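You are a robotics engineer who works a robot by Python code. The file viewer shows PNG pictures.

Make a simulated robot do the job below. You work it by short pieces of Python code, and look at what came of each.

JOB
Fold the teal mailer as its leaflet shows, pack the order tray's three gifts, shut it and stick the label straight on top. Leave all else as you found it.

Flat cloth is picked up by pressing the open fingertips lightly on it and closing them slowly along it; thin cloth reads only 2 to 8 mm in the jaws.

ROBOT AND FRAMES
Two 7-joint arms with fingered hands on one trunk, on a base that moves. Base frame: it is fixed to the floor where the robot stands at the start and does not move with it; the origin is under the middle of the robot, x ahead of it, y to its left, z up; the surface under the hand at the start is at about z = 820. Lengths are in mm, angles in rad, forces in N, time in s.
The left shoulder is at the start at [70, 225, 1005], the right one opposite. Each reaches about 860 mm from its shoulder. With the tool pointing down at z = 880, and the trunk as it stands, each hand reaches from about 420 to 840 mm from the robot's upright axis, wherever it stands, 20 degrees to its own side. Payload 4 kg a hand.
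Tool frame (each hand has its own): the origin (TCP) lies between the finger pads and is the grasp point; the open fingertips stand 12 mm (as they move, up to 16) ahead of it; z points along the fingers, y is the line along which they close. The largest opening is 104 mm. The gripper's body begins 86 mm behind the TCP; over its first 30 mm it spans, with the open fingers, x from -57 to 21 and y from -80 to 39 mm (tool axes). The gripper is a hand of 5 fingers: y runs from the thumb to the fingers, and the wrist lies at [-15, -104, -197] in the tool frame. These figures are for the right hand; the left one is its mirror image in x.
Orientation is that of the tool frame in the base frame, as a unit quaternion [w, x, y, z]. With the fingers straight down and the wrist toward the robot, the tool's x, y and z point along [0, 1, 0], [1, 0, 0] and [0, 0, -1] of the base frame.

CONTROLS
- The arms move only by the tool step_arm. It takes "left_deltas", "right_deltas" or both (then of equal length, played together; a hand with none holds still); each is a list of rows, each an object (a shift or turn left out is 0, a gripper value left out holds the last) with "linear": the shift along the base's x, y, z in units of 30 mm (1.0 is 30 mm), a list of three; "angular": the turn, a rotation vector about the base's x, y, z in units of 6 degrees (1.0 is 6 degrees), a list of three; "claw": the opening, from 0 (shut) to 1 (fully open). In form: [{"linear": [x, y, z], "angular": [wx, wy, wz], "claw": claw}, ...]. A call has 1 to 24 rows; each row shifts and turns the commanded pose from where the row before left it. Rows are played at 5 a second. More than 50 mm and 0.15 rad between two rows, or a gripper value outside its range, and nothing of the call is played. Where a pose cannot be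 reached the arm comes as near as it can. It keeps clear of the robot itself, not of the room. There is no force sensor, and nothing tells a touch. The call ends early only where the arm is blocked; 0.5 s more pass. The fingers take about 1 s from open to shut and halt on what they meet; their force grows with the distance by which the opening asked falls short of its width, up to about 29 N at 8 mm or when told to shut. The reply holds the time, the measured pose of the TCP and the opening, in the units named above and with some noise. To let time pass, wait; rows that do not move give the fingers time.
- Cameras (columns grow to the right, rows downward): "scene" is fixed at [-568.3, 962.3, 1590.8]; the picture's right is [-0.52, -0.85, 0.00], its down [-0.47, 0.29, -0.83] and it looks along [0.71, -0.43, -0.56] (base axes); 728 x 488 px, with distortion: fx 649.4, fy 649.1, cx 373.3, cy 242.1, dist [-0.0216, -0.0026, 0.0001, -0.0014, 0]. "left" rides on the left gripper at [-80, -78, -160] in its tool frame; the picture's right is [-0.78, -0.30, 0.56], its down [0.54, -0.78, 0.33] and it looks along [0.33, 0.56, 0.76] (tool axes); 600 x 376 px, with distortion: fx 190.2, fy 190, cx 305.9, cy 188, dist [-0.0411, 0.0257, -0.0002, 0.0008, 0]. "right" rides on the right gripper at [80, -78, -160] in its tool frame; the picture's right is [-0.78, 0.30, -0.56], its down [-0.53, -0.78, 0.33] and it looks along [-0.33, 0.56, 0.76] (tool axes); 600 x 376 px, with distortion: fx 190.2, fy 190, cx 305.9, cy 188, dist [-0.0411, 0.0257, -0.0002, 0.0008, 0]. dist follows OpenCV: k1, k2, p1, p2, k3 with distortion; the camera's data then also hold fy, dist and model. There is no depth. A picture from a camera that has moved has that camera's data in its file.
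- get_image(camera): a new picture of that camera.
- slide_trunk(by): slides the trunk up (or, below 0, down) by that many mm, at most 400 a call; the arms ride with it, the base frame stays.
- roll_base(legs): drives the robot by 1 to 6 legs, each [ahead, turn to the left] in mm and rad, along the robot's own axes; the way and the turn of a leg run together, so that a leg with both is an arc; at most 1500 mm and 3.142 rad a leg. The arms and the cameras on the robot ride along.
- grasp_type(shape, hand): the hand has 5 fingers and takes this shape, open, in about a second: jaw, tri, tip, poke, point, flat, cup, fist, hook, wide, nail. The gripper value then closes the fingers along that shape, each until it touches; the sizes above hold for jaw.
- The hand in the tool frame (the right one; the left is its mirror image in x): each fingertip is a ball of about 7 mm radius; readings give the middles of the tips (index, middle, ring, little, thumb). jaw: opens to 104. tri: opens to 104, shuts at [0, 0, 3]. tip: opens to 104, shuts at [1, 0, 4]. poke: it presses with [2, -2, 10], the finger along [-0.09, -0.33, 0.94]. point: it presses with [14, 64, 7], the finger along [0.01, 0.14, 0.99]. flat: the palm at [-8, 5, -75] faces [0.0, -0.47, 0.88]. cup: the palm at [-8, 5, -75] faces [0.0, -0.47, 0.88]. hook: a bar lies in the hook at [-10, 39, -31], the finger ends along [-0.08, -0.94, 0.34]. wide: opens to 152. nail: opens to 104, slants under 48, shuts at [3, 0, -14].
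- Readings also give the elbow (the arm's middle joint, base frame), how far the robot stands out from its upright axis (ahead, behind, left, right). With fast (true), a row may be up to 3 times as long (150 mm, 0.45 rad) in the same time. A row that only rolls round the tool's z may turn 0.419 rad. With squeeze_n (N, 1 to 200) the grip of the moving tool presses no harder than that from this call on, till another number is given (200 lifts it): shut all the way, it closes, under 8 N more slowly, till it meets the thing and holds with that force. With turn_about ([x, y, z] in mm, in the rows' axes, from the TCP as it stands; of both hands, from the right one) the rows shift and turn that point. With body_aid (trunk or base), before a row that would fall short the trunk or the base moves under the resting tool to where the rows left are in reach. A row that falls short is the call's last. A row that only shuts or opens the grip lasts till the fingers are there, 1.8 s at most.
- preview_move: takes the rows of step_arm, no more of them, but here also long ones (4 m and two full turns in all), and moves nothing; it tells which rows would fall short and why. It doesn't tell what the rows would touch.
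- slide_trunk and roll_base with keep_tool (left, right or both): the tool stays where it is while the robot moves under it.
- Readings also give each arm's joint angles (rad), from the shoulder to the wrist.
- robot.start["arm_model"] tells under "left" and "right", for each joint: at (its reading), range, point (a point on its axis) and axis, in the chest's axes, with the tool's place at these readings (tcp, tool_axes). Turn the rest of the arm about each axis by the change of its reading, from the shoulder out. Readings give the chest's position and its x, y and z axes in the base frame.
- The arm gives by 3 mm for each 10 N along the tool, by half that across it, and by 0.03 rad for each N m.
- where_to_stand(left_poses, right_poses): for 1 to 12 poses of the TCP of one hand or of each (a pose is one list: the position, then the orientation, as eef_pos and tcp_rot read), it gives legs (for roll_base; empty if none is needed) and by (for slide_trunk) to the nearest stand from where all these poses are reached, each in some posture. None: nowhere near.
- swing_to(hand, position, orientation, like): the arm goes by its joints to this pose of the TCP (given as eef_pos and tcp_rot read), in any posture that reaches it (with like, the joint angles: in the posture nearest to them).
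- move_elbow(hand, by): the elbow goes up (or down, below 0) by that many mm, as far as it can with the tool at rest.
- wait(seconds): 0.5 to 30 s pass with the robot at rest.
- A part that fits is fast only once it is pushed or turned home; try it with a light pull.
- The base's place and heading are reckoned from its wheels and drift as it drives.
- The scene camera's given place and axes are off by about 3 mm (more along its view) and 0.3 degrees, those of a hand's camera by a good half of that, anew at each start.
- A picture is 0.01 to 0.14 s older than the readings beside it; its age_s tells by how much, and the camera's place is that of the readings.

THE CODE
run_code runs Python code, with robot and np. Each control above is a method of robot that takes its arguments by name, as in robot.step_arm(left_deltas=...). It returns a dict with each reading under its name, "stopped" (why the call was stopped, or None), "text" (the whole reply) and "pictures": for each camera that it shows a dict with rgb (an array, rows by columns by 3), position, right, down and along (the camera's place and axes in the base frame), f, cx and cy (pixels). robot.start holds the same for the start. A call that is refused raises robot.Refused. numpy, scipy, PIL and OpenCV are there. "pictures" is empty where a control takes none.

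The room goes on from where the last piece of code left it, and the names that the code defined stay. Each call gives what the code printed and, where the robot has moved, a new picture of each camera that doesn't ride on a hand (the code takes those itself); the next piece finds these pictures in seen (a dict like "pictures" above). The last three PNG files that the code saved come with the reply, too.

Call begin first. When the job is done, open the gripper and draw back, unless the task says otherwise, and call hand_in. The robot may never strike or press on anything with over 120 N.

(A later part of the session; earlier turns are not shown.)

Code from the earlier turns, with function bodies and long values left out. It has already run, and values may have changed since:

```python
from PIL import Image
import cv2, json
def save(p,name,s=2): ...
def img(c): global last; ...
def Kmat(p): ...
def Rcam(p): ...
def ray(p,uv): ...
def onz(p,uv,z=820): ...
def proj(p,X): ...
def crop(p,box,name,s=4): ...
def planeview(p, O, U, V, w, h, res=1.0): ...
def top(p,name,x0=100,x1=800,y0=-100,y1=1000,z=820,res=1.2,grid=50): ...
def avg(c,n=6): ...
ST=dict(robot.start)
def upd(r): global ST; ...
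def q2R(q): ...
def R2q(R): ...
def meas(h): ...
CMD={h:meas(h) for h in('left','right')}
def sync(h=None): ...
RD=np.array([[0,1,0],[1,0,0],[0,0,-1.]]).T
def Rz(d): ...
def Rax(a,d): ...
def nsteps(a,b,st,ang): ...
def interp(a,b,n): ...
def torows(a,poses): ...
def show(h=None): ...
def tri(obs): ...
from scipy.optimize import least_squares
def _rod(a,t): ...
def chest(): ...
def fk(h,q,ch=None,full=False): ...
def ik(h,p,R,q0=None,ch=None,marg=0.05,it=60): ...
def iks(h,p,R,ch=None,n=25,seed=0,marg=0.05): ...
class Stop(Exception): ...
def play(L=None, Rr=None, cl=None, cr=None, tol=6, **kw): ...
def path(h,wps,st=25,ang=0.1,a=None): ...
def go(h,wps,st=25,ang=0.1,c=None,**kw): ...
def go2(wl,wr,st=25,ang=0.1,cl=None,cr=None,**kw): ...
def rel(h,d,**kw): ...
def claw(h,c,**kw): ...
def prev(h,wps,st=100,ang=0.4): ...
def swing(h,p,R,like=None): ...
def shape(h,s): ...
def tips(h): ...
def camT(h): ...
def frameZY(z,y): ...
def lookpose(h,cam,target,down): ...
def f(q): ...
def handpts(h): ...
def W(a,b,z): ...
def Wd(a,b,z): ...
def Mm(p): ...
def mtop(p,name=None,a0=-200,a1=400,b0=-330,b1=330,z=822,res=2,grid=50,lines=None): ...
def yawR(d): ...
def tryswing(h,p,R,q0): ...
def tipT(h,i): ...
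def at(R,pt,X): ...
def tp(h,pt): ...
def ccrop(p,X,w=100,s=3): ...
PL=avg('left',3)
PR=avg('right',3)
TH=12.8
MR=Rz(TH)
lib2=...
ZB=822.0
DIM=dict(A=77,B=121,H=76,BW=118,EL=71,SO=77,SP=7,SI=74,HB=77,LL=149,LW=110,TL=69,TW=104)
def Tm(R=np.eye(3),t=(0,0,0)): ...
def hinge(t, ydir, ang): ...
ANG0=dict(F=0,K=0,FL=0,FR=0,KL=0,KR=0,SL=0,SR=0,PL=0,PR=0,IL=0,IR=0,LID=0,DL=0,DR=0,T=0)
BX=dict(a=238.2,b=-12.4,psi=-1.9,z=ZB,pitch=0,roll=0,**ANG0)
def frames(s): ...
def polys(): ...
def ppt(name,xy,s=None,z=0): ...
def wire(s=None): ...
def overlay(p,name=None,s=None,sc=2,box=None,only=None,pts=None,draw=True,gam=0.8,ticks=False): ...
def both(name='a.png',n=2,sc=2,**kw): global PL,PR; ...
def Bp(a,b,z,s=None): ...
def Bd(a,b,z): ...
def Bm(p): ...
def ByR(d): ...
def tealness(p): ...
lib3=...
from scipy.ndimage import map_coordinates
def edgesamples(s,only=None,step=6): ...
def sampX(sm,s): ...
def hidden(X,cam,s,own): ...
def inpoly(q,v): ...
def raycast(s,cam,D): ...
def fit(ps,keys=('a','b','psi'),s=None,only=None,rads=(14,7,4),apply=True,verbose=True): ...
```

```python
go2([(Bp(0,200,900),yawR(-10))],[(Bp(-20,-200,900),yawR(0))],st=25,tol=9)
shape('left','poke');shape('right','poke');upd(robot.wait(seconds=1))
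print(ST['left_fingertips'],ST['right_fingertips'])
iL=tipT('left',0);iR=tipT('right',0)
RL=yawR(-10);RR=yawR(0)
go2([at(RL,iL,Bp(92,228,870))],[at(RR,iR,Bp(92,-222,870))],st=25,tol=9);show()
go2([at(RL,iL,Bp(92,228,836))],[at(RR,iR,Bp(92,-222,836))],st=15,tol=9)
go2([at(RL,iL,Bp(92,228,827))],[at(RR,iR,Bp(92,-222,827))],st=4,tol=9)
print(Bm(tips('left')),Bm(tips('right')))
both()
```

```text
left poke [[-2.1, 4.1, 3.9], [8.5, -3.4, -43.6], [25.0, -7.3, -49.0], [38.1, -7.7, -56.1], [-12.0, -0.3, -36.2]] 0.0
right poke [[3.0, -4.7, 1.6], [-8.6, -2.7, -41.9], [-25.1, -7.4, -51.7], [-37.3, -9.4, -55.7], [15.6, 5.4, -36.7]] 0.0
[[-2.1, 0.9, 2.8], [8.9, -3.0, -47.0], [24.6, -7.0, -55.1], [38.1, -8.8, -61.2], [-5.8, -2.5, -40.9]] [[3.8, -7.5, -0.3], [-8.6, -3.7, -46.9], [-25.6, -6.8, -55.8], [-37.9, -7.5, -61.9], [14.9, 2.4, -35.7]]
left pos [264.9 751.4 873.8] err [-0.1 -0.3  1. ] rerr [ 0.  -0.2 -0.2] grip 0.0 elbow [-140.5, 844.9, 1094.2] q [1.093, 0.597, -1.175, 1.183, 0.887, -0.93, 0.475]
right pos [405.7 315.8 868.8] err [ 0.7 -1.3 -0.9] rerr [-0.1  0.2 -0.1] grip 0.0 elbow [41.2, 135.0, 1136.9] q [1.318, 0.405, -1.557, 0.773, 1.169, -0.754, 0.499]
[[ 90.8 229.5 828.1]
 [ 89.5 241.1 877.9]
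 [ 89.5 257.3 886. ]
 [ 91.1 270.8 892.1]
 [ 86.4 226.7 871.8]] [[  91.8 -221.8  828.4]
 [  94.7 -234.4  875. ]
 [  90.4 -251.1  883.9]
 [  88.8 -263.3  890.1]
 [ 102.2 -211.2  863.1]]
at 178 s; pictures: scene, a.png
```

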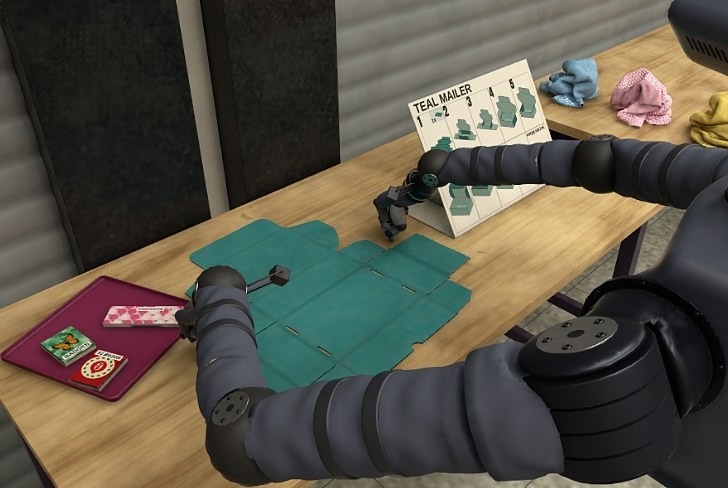

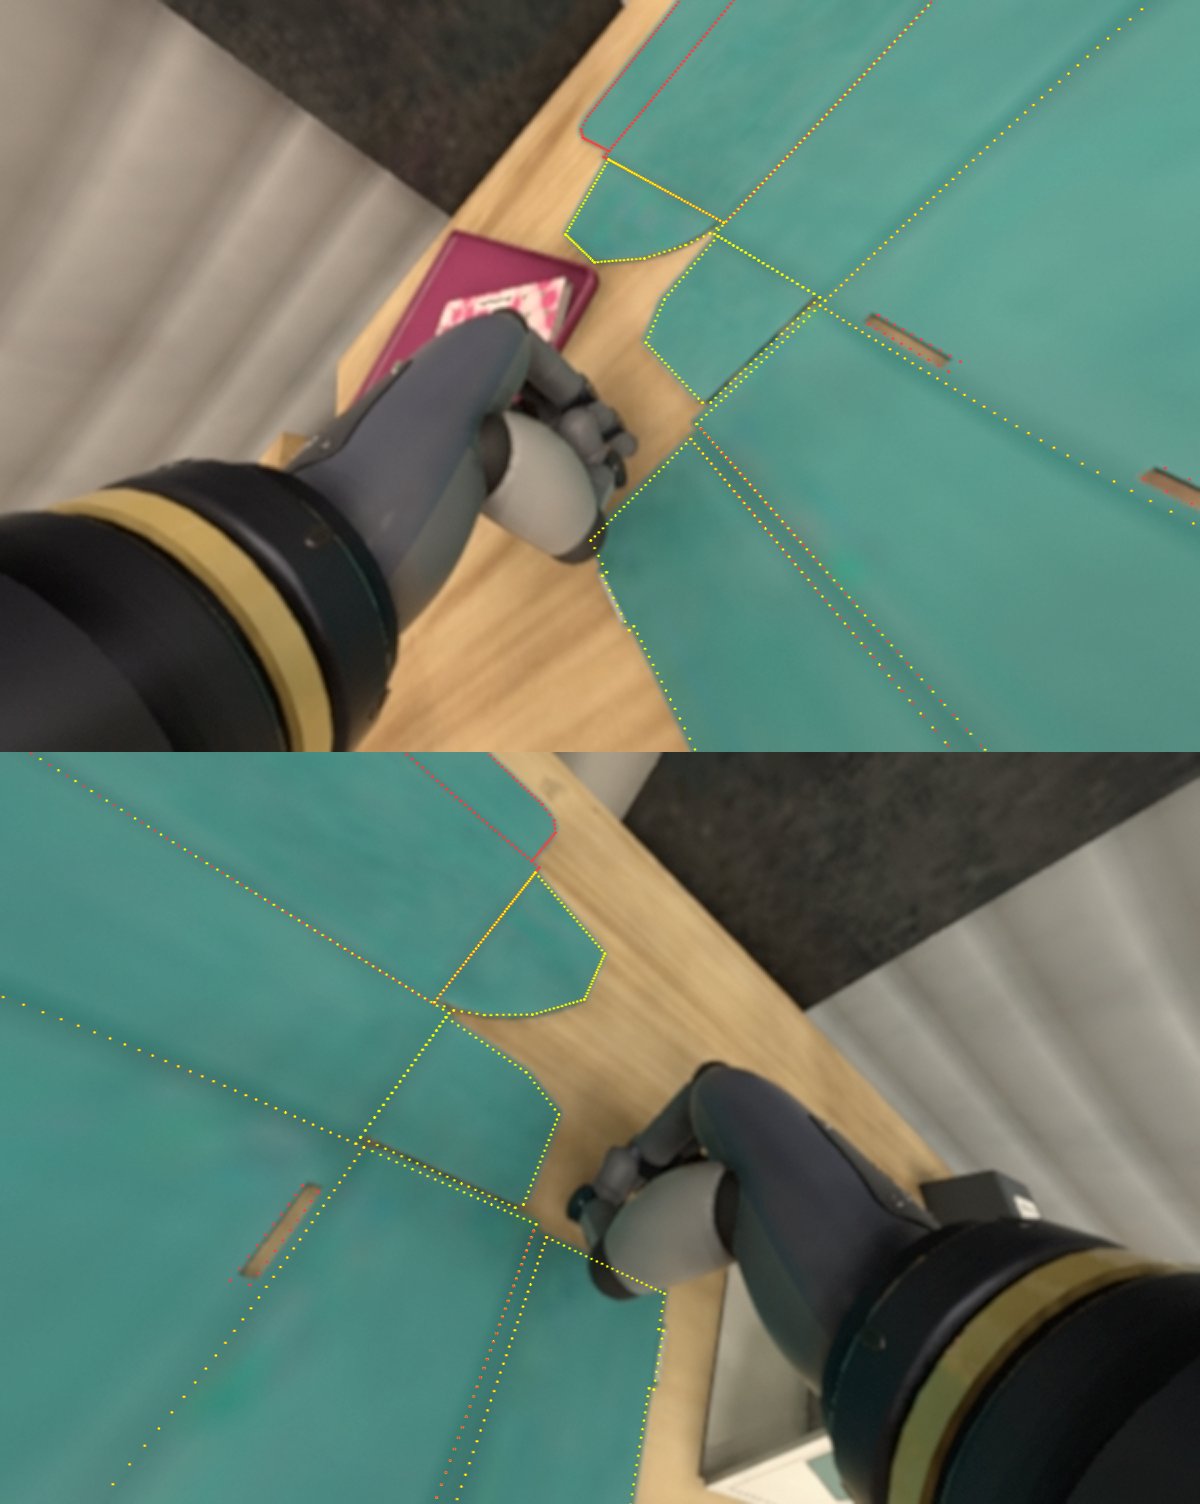

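```python
rel('right',Wd(-58,-3,0),st=8,tol=9)
print(Bm(tips('right'))[0])
PL=avg('left',2);PR=avg('right',2)
BX.update(a=196,b=-14,psi=-1);fit([PL,PR],rads=(25,14,7,4))
Image.fromarray(np.vstack([overlay(PL,sc=1.5),overlay(PR,sc=1.5)])).save('a.png')
print(Bm(tips('left'))[0],Bm(tips('right'))[0])
```

```text
[  40.1 -221.9  828.9]
fit {'a': (202.5, 0.2), 'b': (-1.6, 0.2), 'psi': (-1.6, 0.1)} n [102, 92] med 0.61
[ 82.1 230.1 828.2] [  76.8 -224.2  828.9]
at 180 s; pictures: scene, a.png
```

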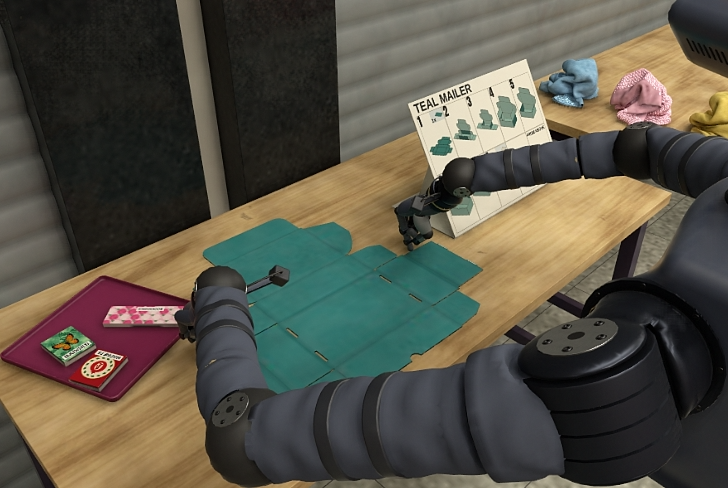

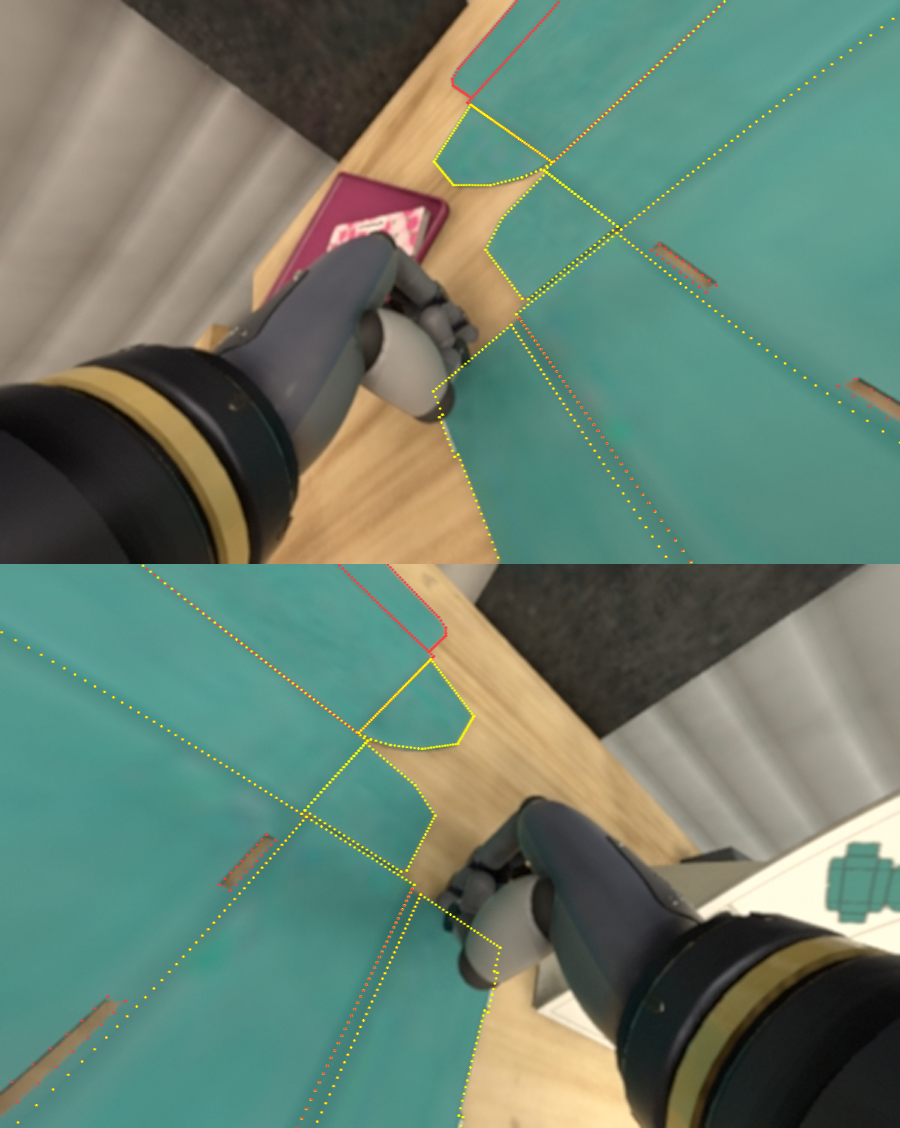

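```python
l0=CMD['left'][0];r0=CMD['right'][0]
go2([l0+Wd(-70,-4,0),l0+Wd(-109,-4,0)],[r0+Wd(-64,-4,0),r0+Wd(-91,-4,0)],st=8,tol=9)
go2([CMD['left'][0]+Wd(4,0,0),CMD['left'][0]+Wd(4,0,60)],[CMD['right'][0]+Wd(4,0,0),CMD['right'][0]+Wd(4,0,60)],st=15,tol=9)
go2([(W(70,200,950),yawR(-15))],[(W(70,-200,950),yawR(15))],st=25,tol=9)
PL=avg('left',2);PR=avg('right',2)
BX.update(a=105,b=-6,psi=0);fit([PL,PR],rads=(25,14,7,4))
Image.fromarray(np.vstack([overlay(PL,sc=1.5),overlay(PR,sc=1.5)])).save('a.png')
```

```text
fit {'a': (108.5, 0.1), 'b': (-6.9, 0.2), 'psi': (-0.4, 0.0)} n [234, 244] med 0.62
at 187 s; pictures: scene, a.png
```

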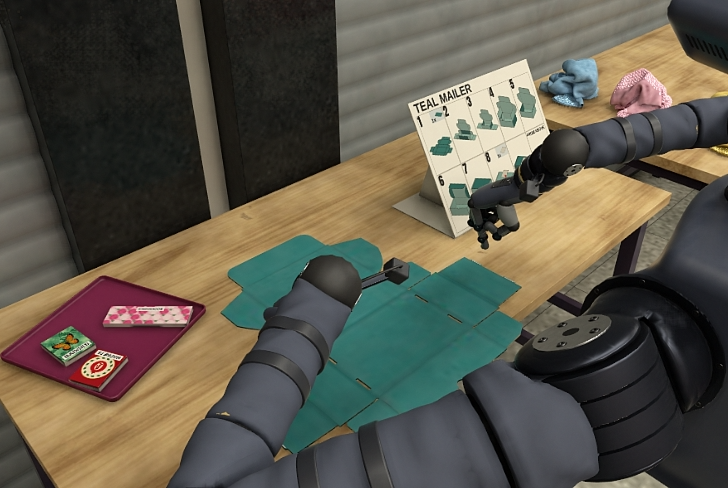

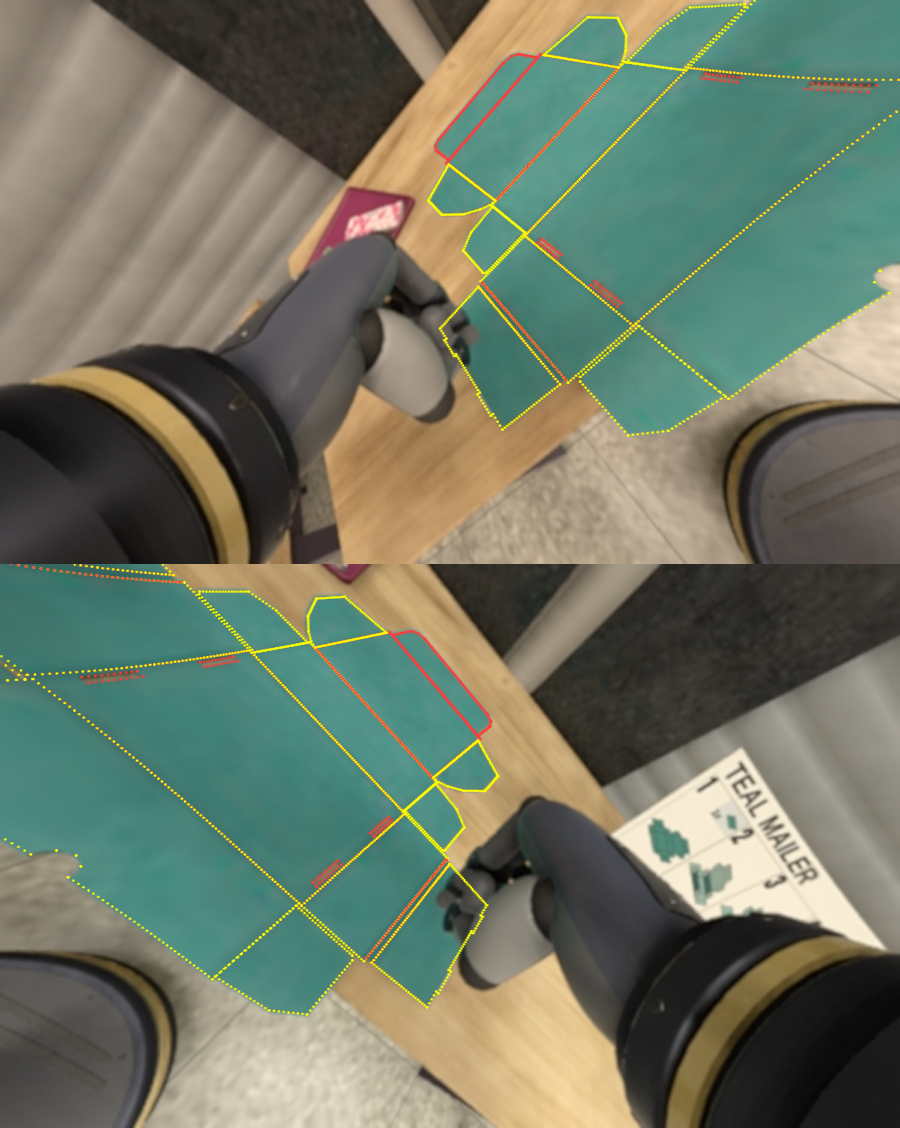

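```python
shape('left','jaw');shape('right','nail')
go2([(Bp(30,75,870),ByR(-60))],[(Bp(-130,-70,900),ByR(15))],st=25,tol=9,cl=0.5,cr=0.45)
upd(robot.wait(seconds=1))
go('left',[Bp(30,75,840)],st=15);go('left',[Bp(30,75,831.5)],st=4,tol=9)
TT=tipT('right',4);print(ST['right_fingertips'])
def tiltR(t,yaw): return Rax(Bd(0,1,0),-t)@ByR(yaw)
def fwpose(th,r=62,b=-70,off=8.5):
    c,s=np.cos(np.radians(th)),np.sin(np.radians(th))
    return at(tiltR(np.interp(th,[0,70],[25,0]),15),TT,Bp(-77-r*c-off*s,b,ZB+r*s-off*c))
R=tiltR(25,15)
go('right',[at(R,TT,Bp(-170,-70,850)),at(R,TT,Bp(-170,-70,811))],st=20,tol=9);print(Bm(tips('right')))
go('right',[at(R,TT,Bp(-139,-70,811))],st=8,tol=9);print(Bm(tips('right')));show()
play(Rr=[fwpose(t) for t in range(0,41,4)],tol=9);print(Bm(tips('right')))
BX['F']=40;both(sc=1.6)
```

```text
left jaw [[-3.8, 55.4, 3.0], [11.0, 56.6, 4.7], [27.8, 50.1, 2.1], [42.8, 47.9, -14.0], [-1.1, -55.9, 2.1]] 94.5
right nail [[0.4, 57.6, 2.8], [-8.6, -3.7, -46.9], [-25.6, -6.8, -55.8], [-36.0, -8.8, -62.0], [-0.9, -56.2, 2.7]] 97.2
[[1.3, 30.8, -13.5], [-8.6, -3.7, -46.9], [-25.6, -6.8, -55.8], [-37.0, -8.0, -62.1], [0.7, -30.7, -14.8]]
[[-116.3  -53.8  836.4]
 [-158.4  -72.2  853.6]
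 [-161.   -89.4  862.3]
 [-162.1 -100.7  868.7]
 [-170.6  -70.2  812.4]]
[[ -84.7  -52.8  835.9]
 [-126.7  -71.3  853.1]
 [-129.2  -88.5  861.8]
 [-130.3  -99.8  868.2]
 [-139.6  -69.6  810.6]]
left pos [151.  563.5 834.6] err [0.2 0.6 3.1] rerr [-0.1 -0.1  0.2] grip 51.5 elbow [-154.6, 841.9, 1063.3] q [0.99, 0.593, -1.292, 1.546, 1.187, -0.852, -0.147]
right pos [ 47.9 399.9 811.2] err [-0.   0.7  1. ] rerr [ 0.  -0.1 -0. ] grip 47.3 elbow [-30.4, 39.4, 1049.7] q [0.941, 0.672, -1.941, 2.149, -0.401, -1.377, 1.663]
[[ -73.8  -52.2  864.5]
 [-110.3  -70.8  891.4]
 [-110.5  -88.   900.4]
 [-109.9  -99.4  907. ]
 [-131.5  -68.6  854.8]]
at 201 s; pictures: scene, a.png
```

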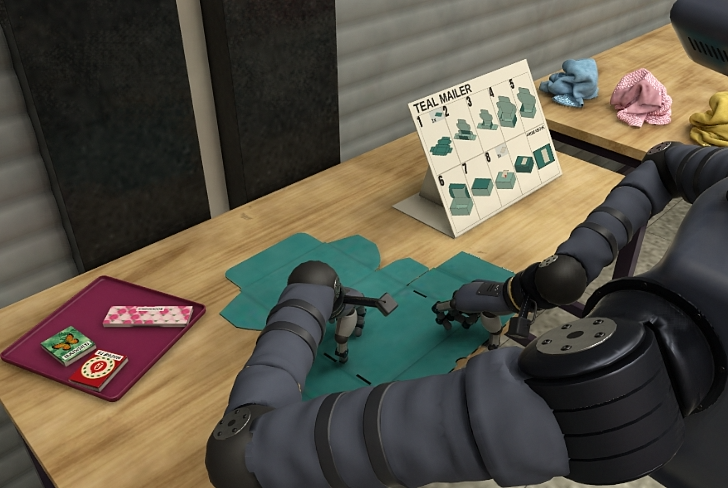

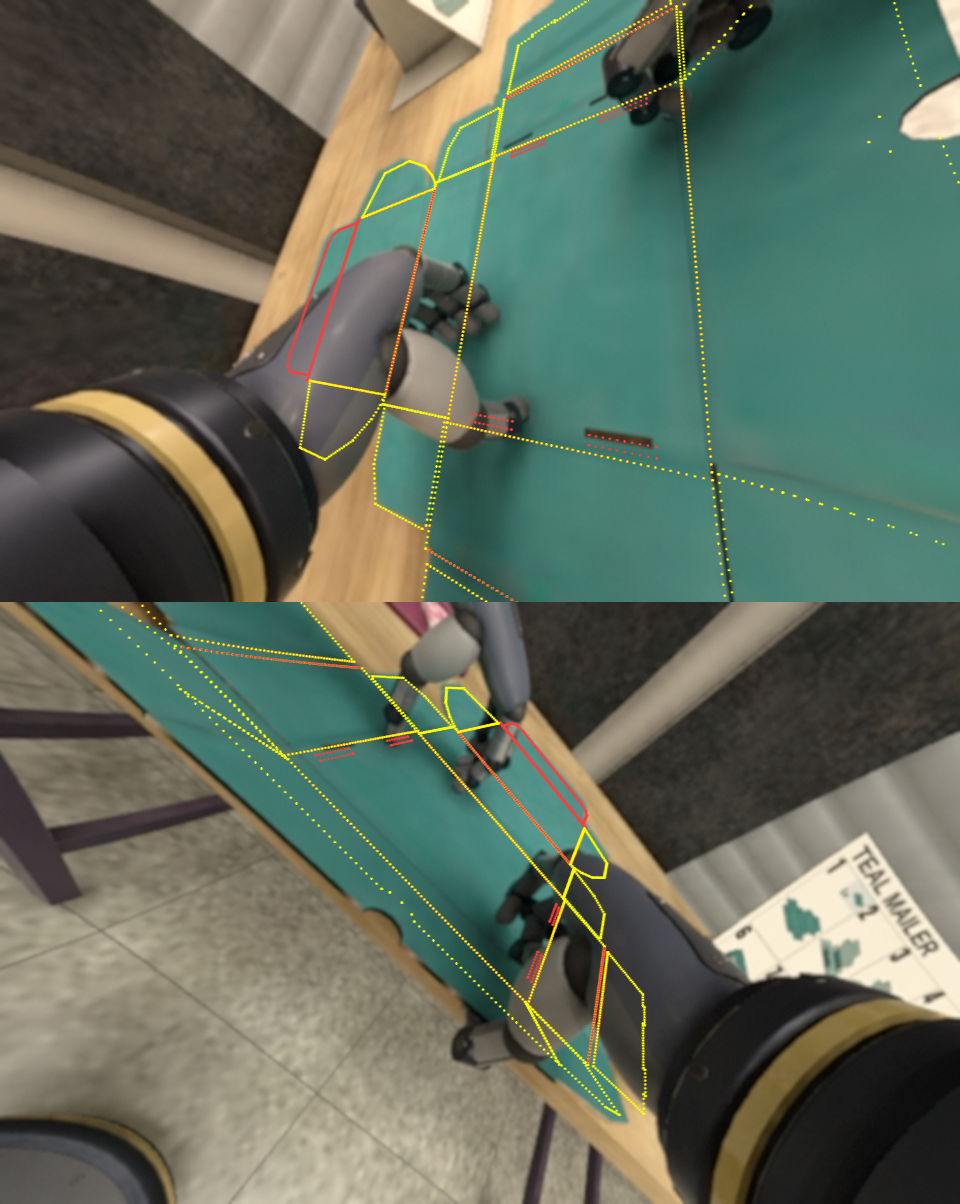

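```python
s=dict(BX,F=20,pitch=5,roll=-3,z=830,K=3)
s=fit([PL,PR],keys=('a','b','psi','z','pitch','roll','F','K','SL'),s=s,rads=(25,14,7,4),apply=False)
Image.fromarray(np.vstack([overlay(PL,sc=1.6,s=s),overlay(PR,sc=1.6,s=s)])).save('a.png')
show();print(Bm(tips('left')))
```

```text
fit {'a': (108.0, 0.5), 'b': (-7.5, 0.6), 'psi': (0.8, 0.1), 'z': (832.4, 0.5), 'pitch': (3.8, 0.3), 'roll': (-1.5, 0.1), 'F': (18.6, 1.0), 'K': (3.6, 0.4), 'SL': (1.9, 0.4)} n [134, 166] med 0.35
left pos [151.4 563.7 840.3] err [0.6 0.8 8.8] rerr [-0.2 -0.3  0.6] grip 51.6 elbow [-151.6, 841.4, 1065.5] q [0.995, 0.595, -1.286, 1.552, 1.187, -0.855, -0.138]
right pos [ 53.2 401.5 845.6] err [-2.4  0.6 -0.7] rerr [-0.  -0.3  0.4] grip 46.9 elbow [-8.4, 33.4, 1091.9] q [1.112, 0.707, -1.831, 2.227, 0.089, -1.3, 1.527]
[[ 41.9  43.7 837.1]
 [ 57.1  52.  837. ]
 [ 72.2  60.2 840.1]
 [ 83.6  66.3 852.3]
 [ 13.5 105.4 838.5]]
at 201 s; pictures: a.png
```

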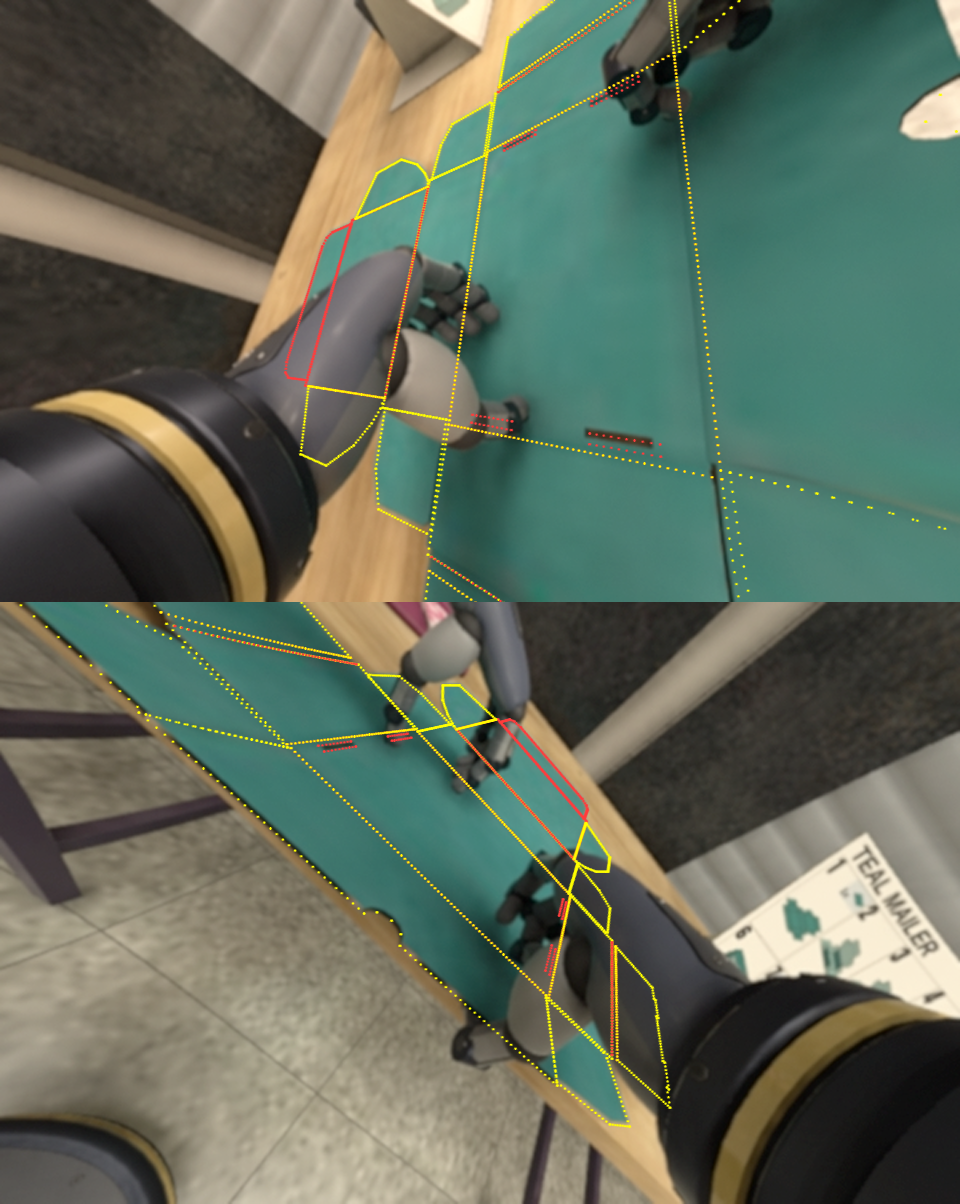

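```python
play(Rr=[fwpose(t) for t in range(36,-3,-4)],tol=12)
go('left',[Bp(30,75,850)],st=10,tol=9)
go('right',[fwpose(-2,b=-85)],st=8,tol=9)
go('left',[(Bp(-42,45,850),ByR(-85))],st=20,tol=9);show()
PL=avg('left',2);PR=avg('right',2)
BX['F']=3
fit([PL,PR],keys=('a','b','psi','F'),rads=(14,7,4))
Image.fromarray(np.vstack([overlay(PL,sc=1.6),overlay(PR,sc=1.6)])).save('a.png')
```

```text
left pos [ 87.3 516.8 847.6] err [ 0.4 -1.3 -2.4] rerr [-0.1 -0.2 -0.1] grip 52.8 elbow [-148.6, 840.6, 1071.5] q [1.005, 0.595, -1.328, 1.67, 1.414, -0.942, -0.534]
right pos [ 51.5 385.5 812.2] err [0.  0.9 1.7] rerr [ 0.1  0.  -0.3] grip 46.9 elbow [-35.2, 26.3, 1057.9] q [0.944, 0.717, -1.948, 2.161, -0.415, -1.347, 1.676]
fit {'a': (109.3, 0.1), 'b': (-8.6, 0.5), 'psi': (0.0, 0.1), 'F': (3.8, 0.2)} n [110, 144] med 0.38
at 206 s; pictures: scene, a.png
```

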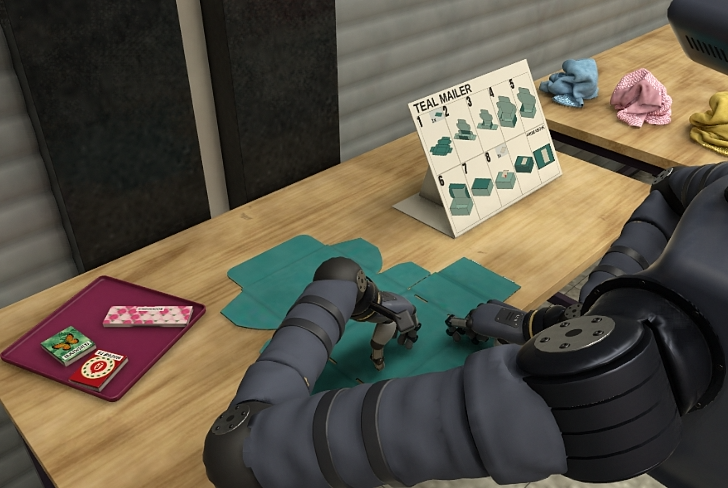

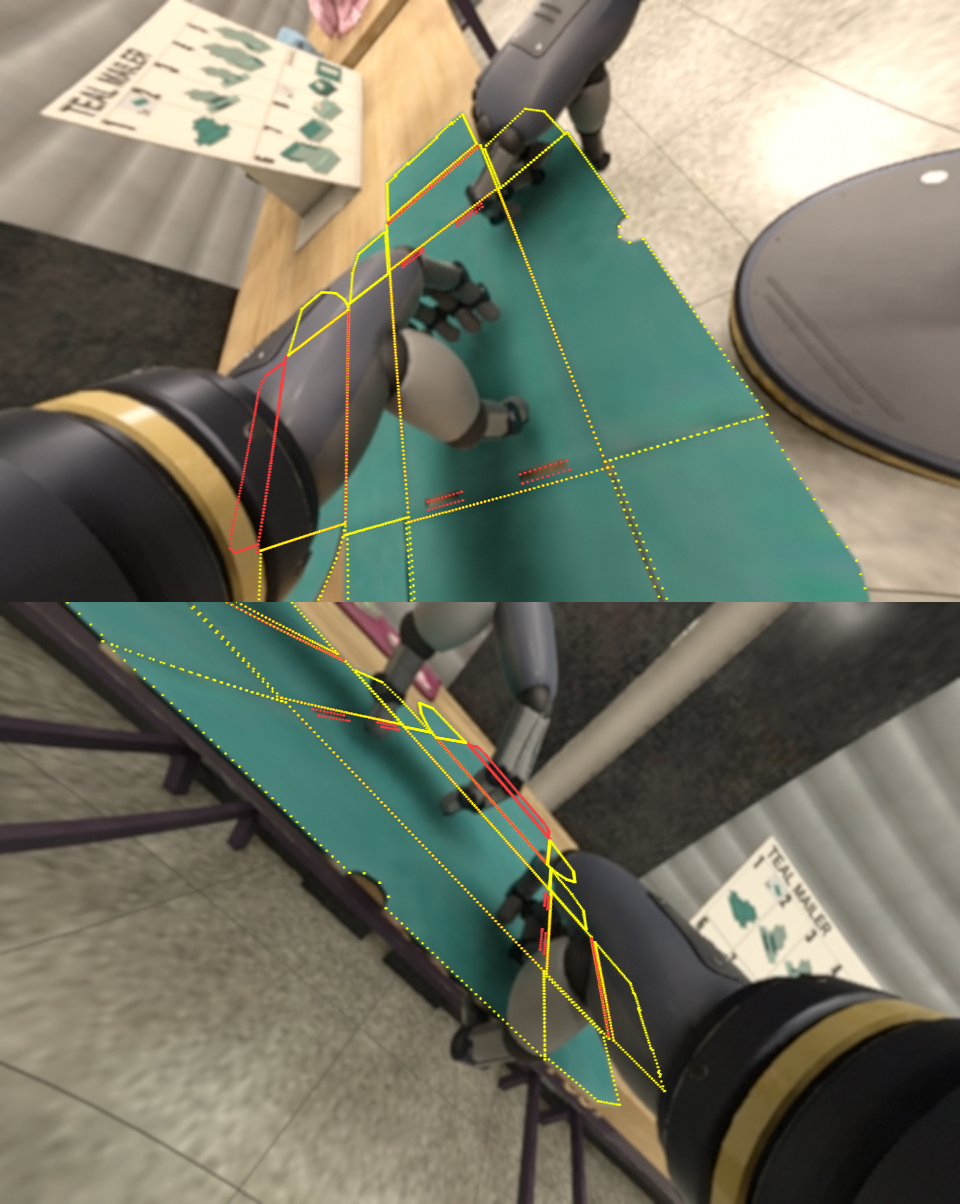

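```python
go('left',[Bp(-42,42,838)],st=10,tol=9);go('left',[Bp(-42,42,829)],st=4,tol=12);show('left')
for ths in (range(0,25,4),range(28,53,4),range(56,81,4)):
    play(Rr=[fwpose(t,b=-80,r=63) for t in ths],tol=12);print(ths[-1],Bm(tips('right'))[4],(meas('left')[0]-CMD['left'][0]).round(1),(meas('right')[0]-CMD['right'][0]).round(1))
BX['F']=78
PL=avg('left',2);PR=avg('right',2)
s=fit([PL,PR],keys=('a','b','psi','F','z','pitch','roll'),rads=(14,7,4),apply=False)
Image.fromarray(np.vstack([overlay(PL,sc=1.6,s=s),overlay(PR,sc=1.6,s=s)])).save('a.png')
```

```text
left pos [ 89.  513.9 834.9] err [0.5 0.5 5.9] rerr [-0.2 -0.4  0.1] grip 53.4 elbow [-150.5, 836.0, 1062.1] q [0.986, 0.571, -1.337, 1.632, 1.4, -0.923, -0.55]
24 [-138.8  -78.2  837.7] [0.6 0.9 6.2] [-1.7  1.  -0.9]
52 [-123.5  -78.9  864.4] [ 0.9 -1.2  6.8] [-1.5  0.3 -0.5]
80 [-97.8 -79.2 882.4] [ 0.7 -1.   6. ] [-1.8  0.   1.2]
fit {'a': (110.3, 0.3), 'b': (-3.5, 0.9), 'psi': (2.6, 0.1), 'F': (78.9, 0.7), 'z': (826.4, 0.6), 'pitch': (0.6, 0.1), 'roll': (0.1, 0.2)} n [117, 212] med 0.54
at 214 s; pictures: scene, a.png
```

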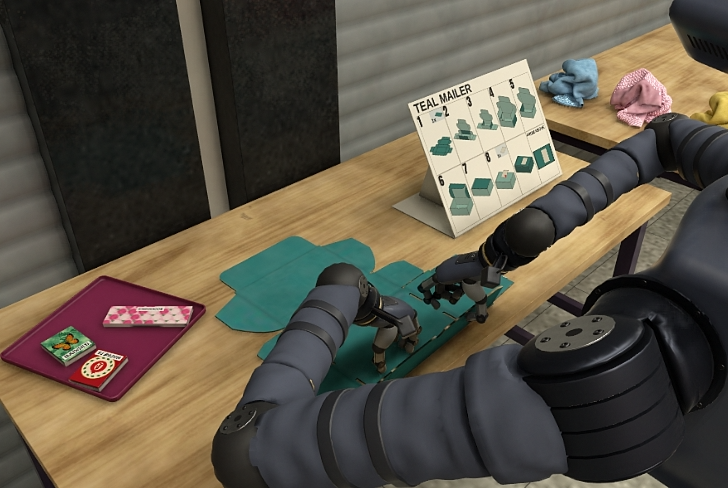

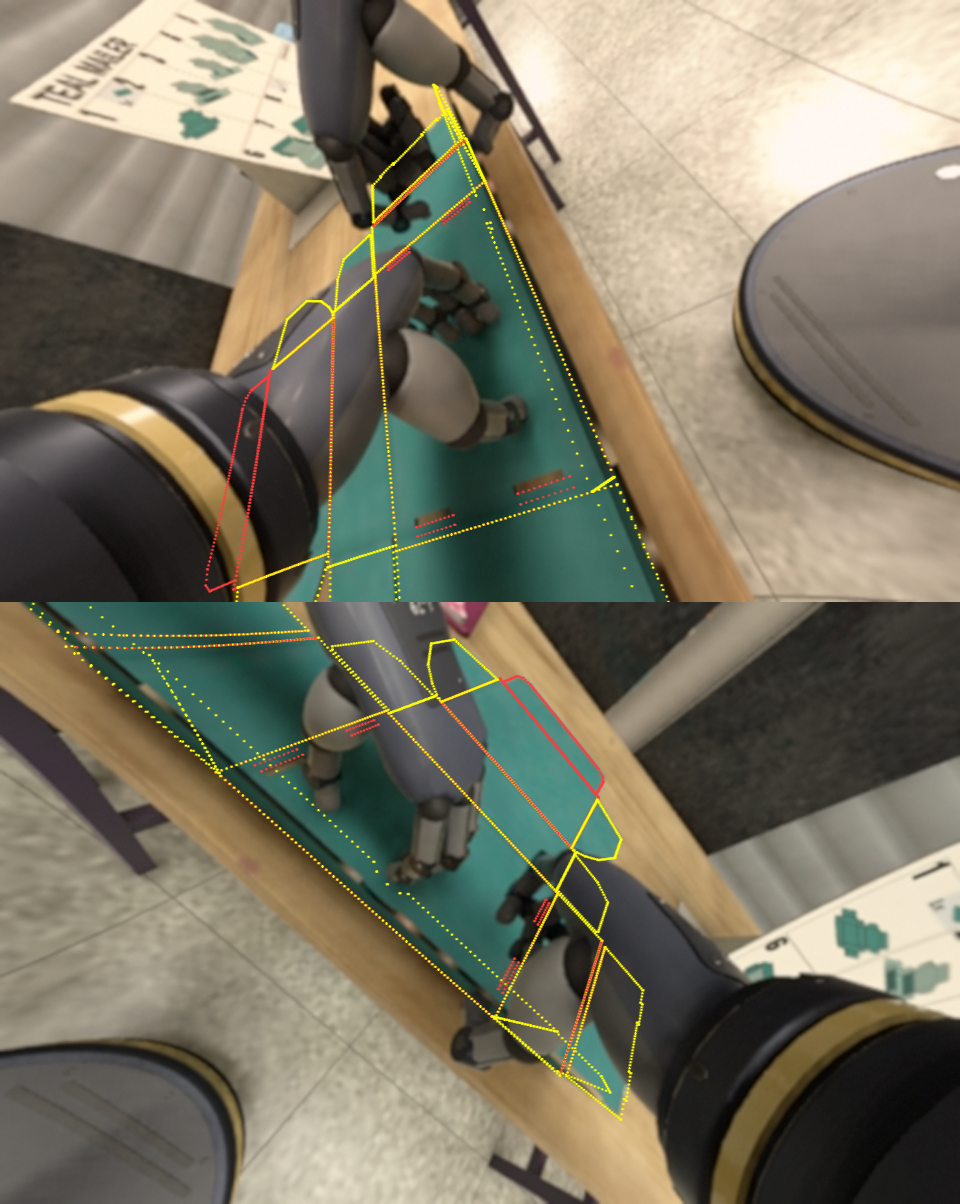

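```python
play(Rr=[fwpose(t,b=-80,r=63) for t in range(76,43,-4)],tol=12)
go('right',[CMD['right'][0]+Wd(-15,0,40),CMD['right'][0]+Wd(-15,-20,100)],st=15,tol=9)
go('left',[Bp(-42,42,850),Bp(-30,60,930)],st=15,tol=12)
go2([(W(40,210,950),yawR(-25))],[(W(40,-210,950),yawR(25))],st=25,tol=9)
PL=avg('left',2);PR=avg('right',2)
BX.update(F=55,psi=2.5)
s=fit([PL,PR],keys=('a','b','psi','F'),rads=(20,14,7,4))
Image.fromarray(np.vstack([overlay(PL,sc=1.6,s=s),overlay(PR,sc=1.6,s=s)])).save('a.png')
```

```text
fit {'a': (113.5, 0.2), 'b': (-6.0, 0.3), 'psi': (2.4, 0.1), 'F': (-59.5, 0.4)} n [260, 222] med 0.37
at 223 s; pictures: scene, a.png
```

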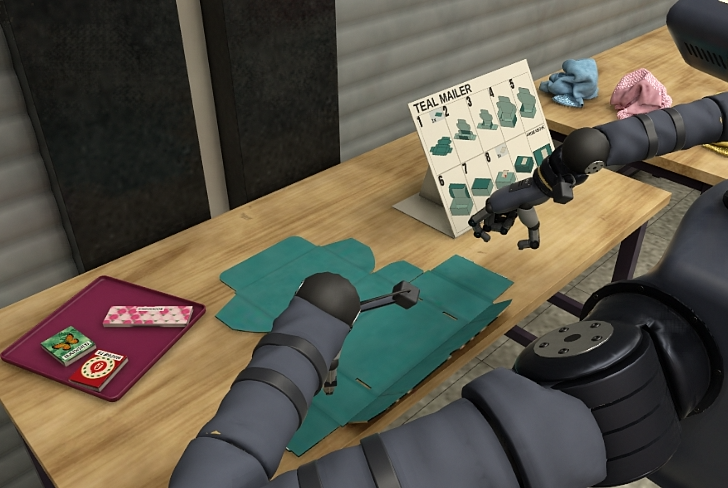

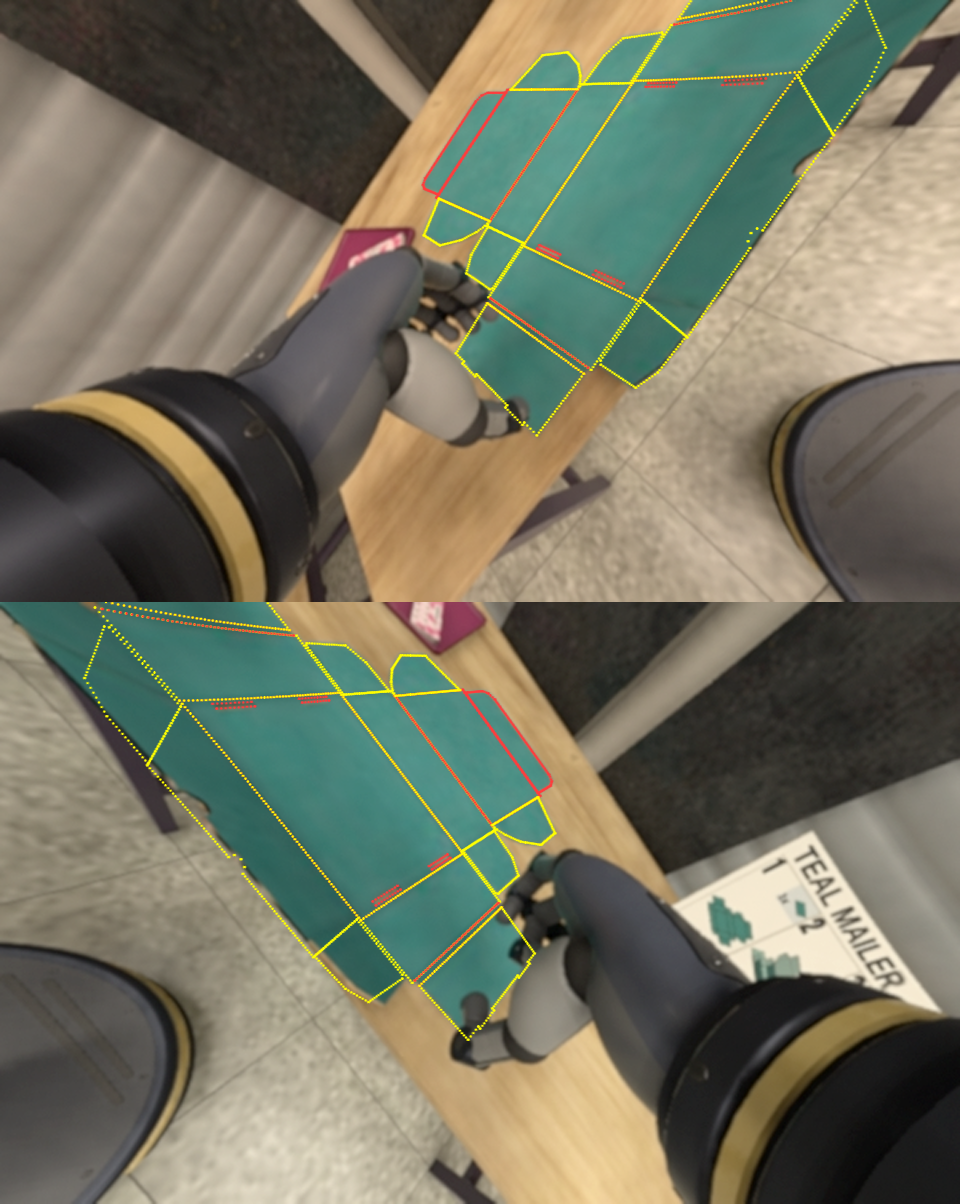

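```python
lib3=lib3.replace("o=least_squares(res,x0,loss='soft_l1',f_scale=0.7)","o=least_squares(res,x0,loss='soft_l1',f_scale=0.7,bounds=(x0-15,x0+15))")
exec(lib3)
for F0 in (30,45,60):
    BX.update(F=F0);s=fit([PL,PR],keys=('a','b','psi','F'),rads=(14,7,4),apply=False)
BX.update(F=45);s=fit([PL,PR],keys=('a','b','psi','F'),rads=(14,7,4))
Image.fromarray(np.vstack([overlay(PL,sc=1.6,s=s),overlay(PR,sc=1.6,s=s)])).save('a.png')
```

```text
fit {'a': (113.6, 0.2), 'b': (-6.1, 0.2), 'psi': (2.5, 0.0), 'F': (40.4, 0.3)} n [257, 239] med 0.37
fit {'a': (113.6, 0.2), 'b': (-6.2, 0.2), 'psi': (2.5, 0.0), 'F': (40.4, 0.3)} n [257, 240] med 0.37
fit {'a': (113.5, 0.2), 'b': (-5.9, 0.2), 'psi': (2.4, 0.1), 'F': (51.0, 2.5)} n [212, 202] med 0.37
fit {'a': (113.6, 0.2), 'b': (-6.2, 0.2), 'psi': (2.5, 0.0), 'F': (40.4, 0.3)} n [257, 240] med 0.37
at 223 s; pictures: a.png
```

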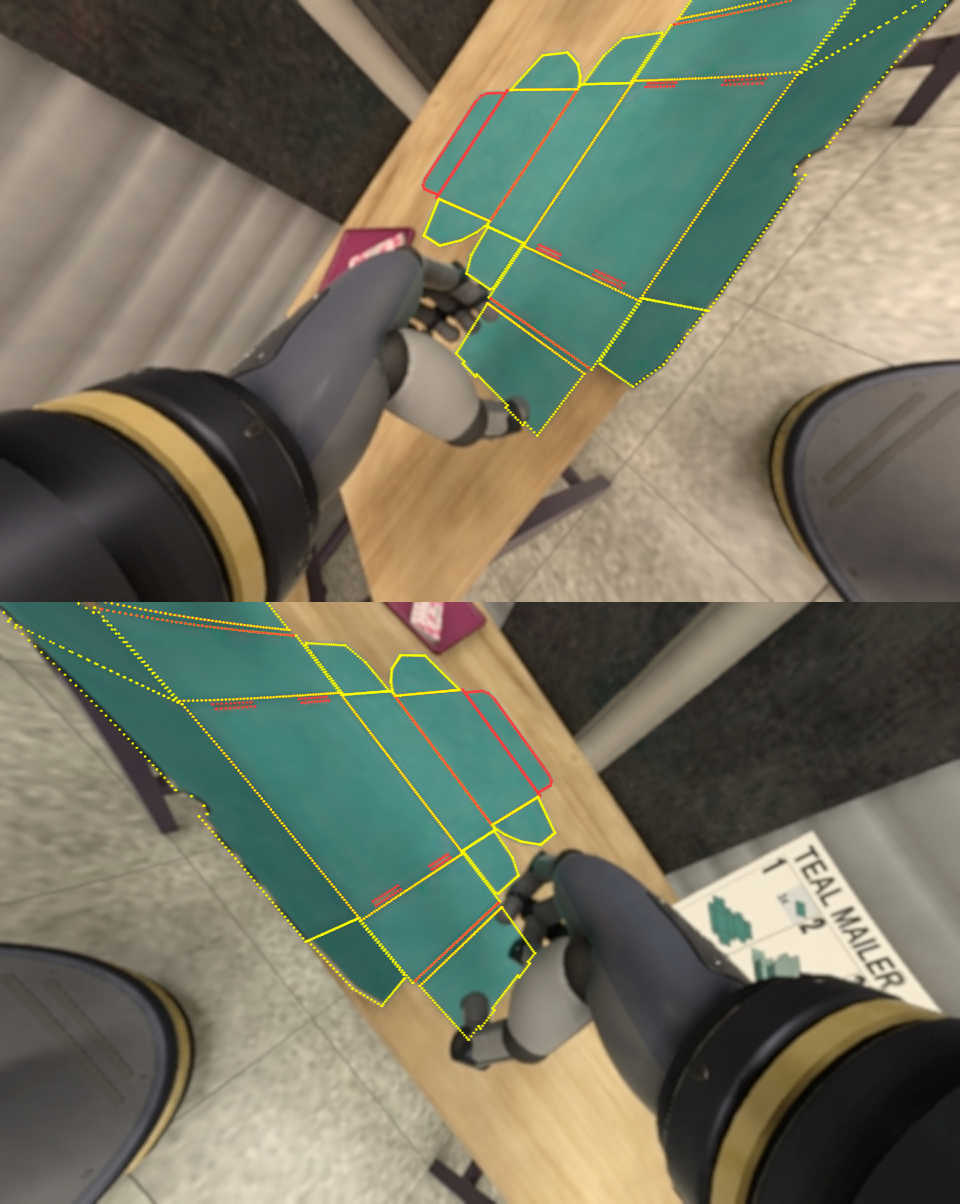

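```python
go2([(W(120,90,930),yawR(0))],[(W(60,-150,1010),Rax(Wd(1,0,0),25)@yawR(5))],st=25,tol=9,cr=0)
def sideview(p,h,res=1.7):
    P,R=meas(h);im=planeview(p,P+R@np.array([0,-150,-240]),R[:,1],R[:,2],280,270,res)
    im=(255*(im/255.)**0.6).astype('u1')
    for y in range(-150,130,50): cv2.line(im,(int((y+150)*res),0),(int((y+150)*res),im.shape[0]),(255,255,255),1);cv2.putText(im,str(y),(int((y+150)*res)+2,12),0,0.4,(255,255,0),1)
    for z in range(-200,30,50): cv2.line(im,(0,int((z+240)*res)),(im.shape[1],int((z+240)*res)),(255,255,255),1);cv2.putText(im,str(z),(2,int((z+240)*res)-2),0,0.4,(255,255,0),1)
    return im
ims=[];HS={}
for sh,c in (('jaw',1),('jaw',0.5),('jaw',0),('nail',0.45),('poke',None),('point',None),('flat',None),('hook',None),('tip',0)):
    if sh!=ST['left_shape']: shape('left',sh)
    if c is not None: claw('left',c)
    upd(robot.wait(seconds=1));p=avg('right',2);HS[(sh,c)]=(p,meas('left'),ST['left_fingertips']);print(sh,c,ST['left_fingertips'])
    im=sideview(p,'left');cv2.putText(im,f'{sh} {c}',(300,40),0,0.8,(255,0,0),2);ims.append(im)
Image.fromarray(np.vstack([np.hstack(ims[i:i+3]) for i in (0,3,6)])).save('a.png');save(p,'right.png',1.5)
```

```text
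jaw 1 [[-5.6, 57.2, 3.0], [11.3, 58.9, 3.9], [27.9, 58.6, 0.2], [42.4, 57.1, -19.3], [-0.5, -58.7, 2.0]]
jaw 0.5 [[-5.1, 32.0, 4.4], [11.0, 33.2, 3.7], [28.2, 33.9, -0.1], [41.8, 36.4, -11.3], [-0.4, -33.6, 3.0]]
jaw 0 [[-5.9, 5.1, 5.3], [8.5, 2.1, 2.3], [27.7, 4.9, 0.1], [43.1, 5.1, -11.9], [0.5, -0.4, 1.7]]
left nail [[-1.5, 56.6, 3.0], [8.7, -5.0, -45.0], [25.8, -7.7, -51.6], [36.4, -9.6, -57.2], [-0.3, -51.7, 4.0]] 93.0
nail 0.45 [[-1.2, 30.9, -14.0], [8.2, -4.1, -46.6], [25.5, -6.4, -56.6], [37.2, -8.4, -62.5], [-1.2, -31.4, -15.9]]
left poke [[-2.2, 4.1, 3.9], [9.8, -2.4, -44.1], [24.5, -7.0, -49.7], [38.7, -7.4, -56.6], [-11.4, 2.3, -38.8]] 0.0
poke None [[-2.1, -0.4, 3.1], [8.5, -2.7, -46.8], [24.6, -7.2, -55.3], [38.4, -9.3, -61.4], [-5.9, -3.3, -41.0]]
left point [[-14.0, 64.1, -1.2], [9.4, -8.5, -54.7], [25.0, -9.8, -57.2], [38.1, -10.9, -60.9], [-17.9, 33.7, -27.8]] 0.0
point None [[-14.4, 62.1, 0.4], [9.8, -7.3, -57.7], [25.6, -9.8, -62.7], [37.1, -9.9, -66.9], [-17.1, 31.2, -26.7]]
left flat [[-11.9, 93.9, -21.4], [10.6, 99.3, -11.6], [32.1, 89.0, -15.2], [56.5, 64.6, -27.3], [-41.3, 55.3, -46.3]] 0.0
flat None [[-11.9, 96.5, -24.9], [11.2, 105.9, -18.9], [33.1, 98.0, -24.0], [53.9, 72.6, -33.0], [-40.4, 55.8, -47.6]]
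left hook [[-7.5, 33.7, -16.9], [9.2, 38.8, -9.2], [28.0, 33.6, -13.5], [46.7, 25.0, -27.7], [-48.0, 50.2, -42.9]] 40.0
hook None [[-7.6, 32.8, -17.6], [9.7, 37.0, -9.9], [27.9, 31.5, -15.5], [46.7, 21.3, -30.0], [-49.4, 48.8, -41.9]]
left tip [[-0.5, 55.4, 2.6], [8.8, -2.4, -43.6], [25.2, -6.7, -53.4], [37.6, -8.4, -56.8], [-7.3, -51.6, 3.8]] 93.5
tip 0 [[-5.0, -12.4, -2.7], [8.7, -1.9, -55.4], [24.9, -6.1, -64.2], [36.3, -6.3, -68.7], [6.7, 6.2, -2.9]]
at 268 s; pictures: scene, a.png, right.png
```

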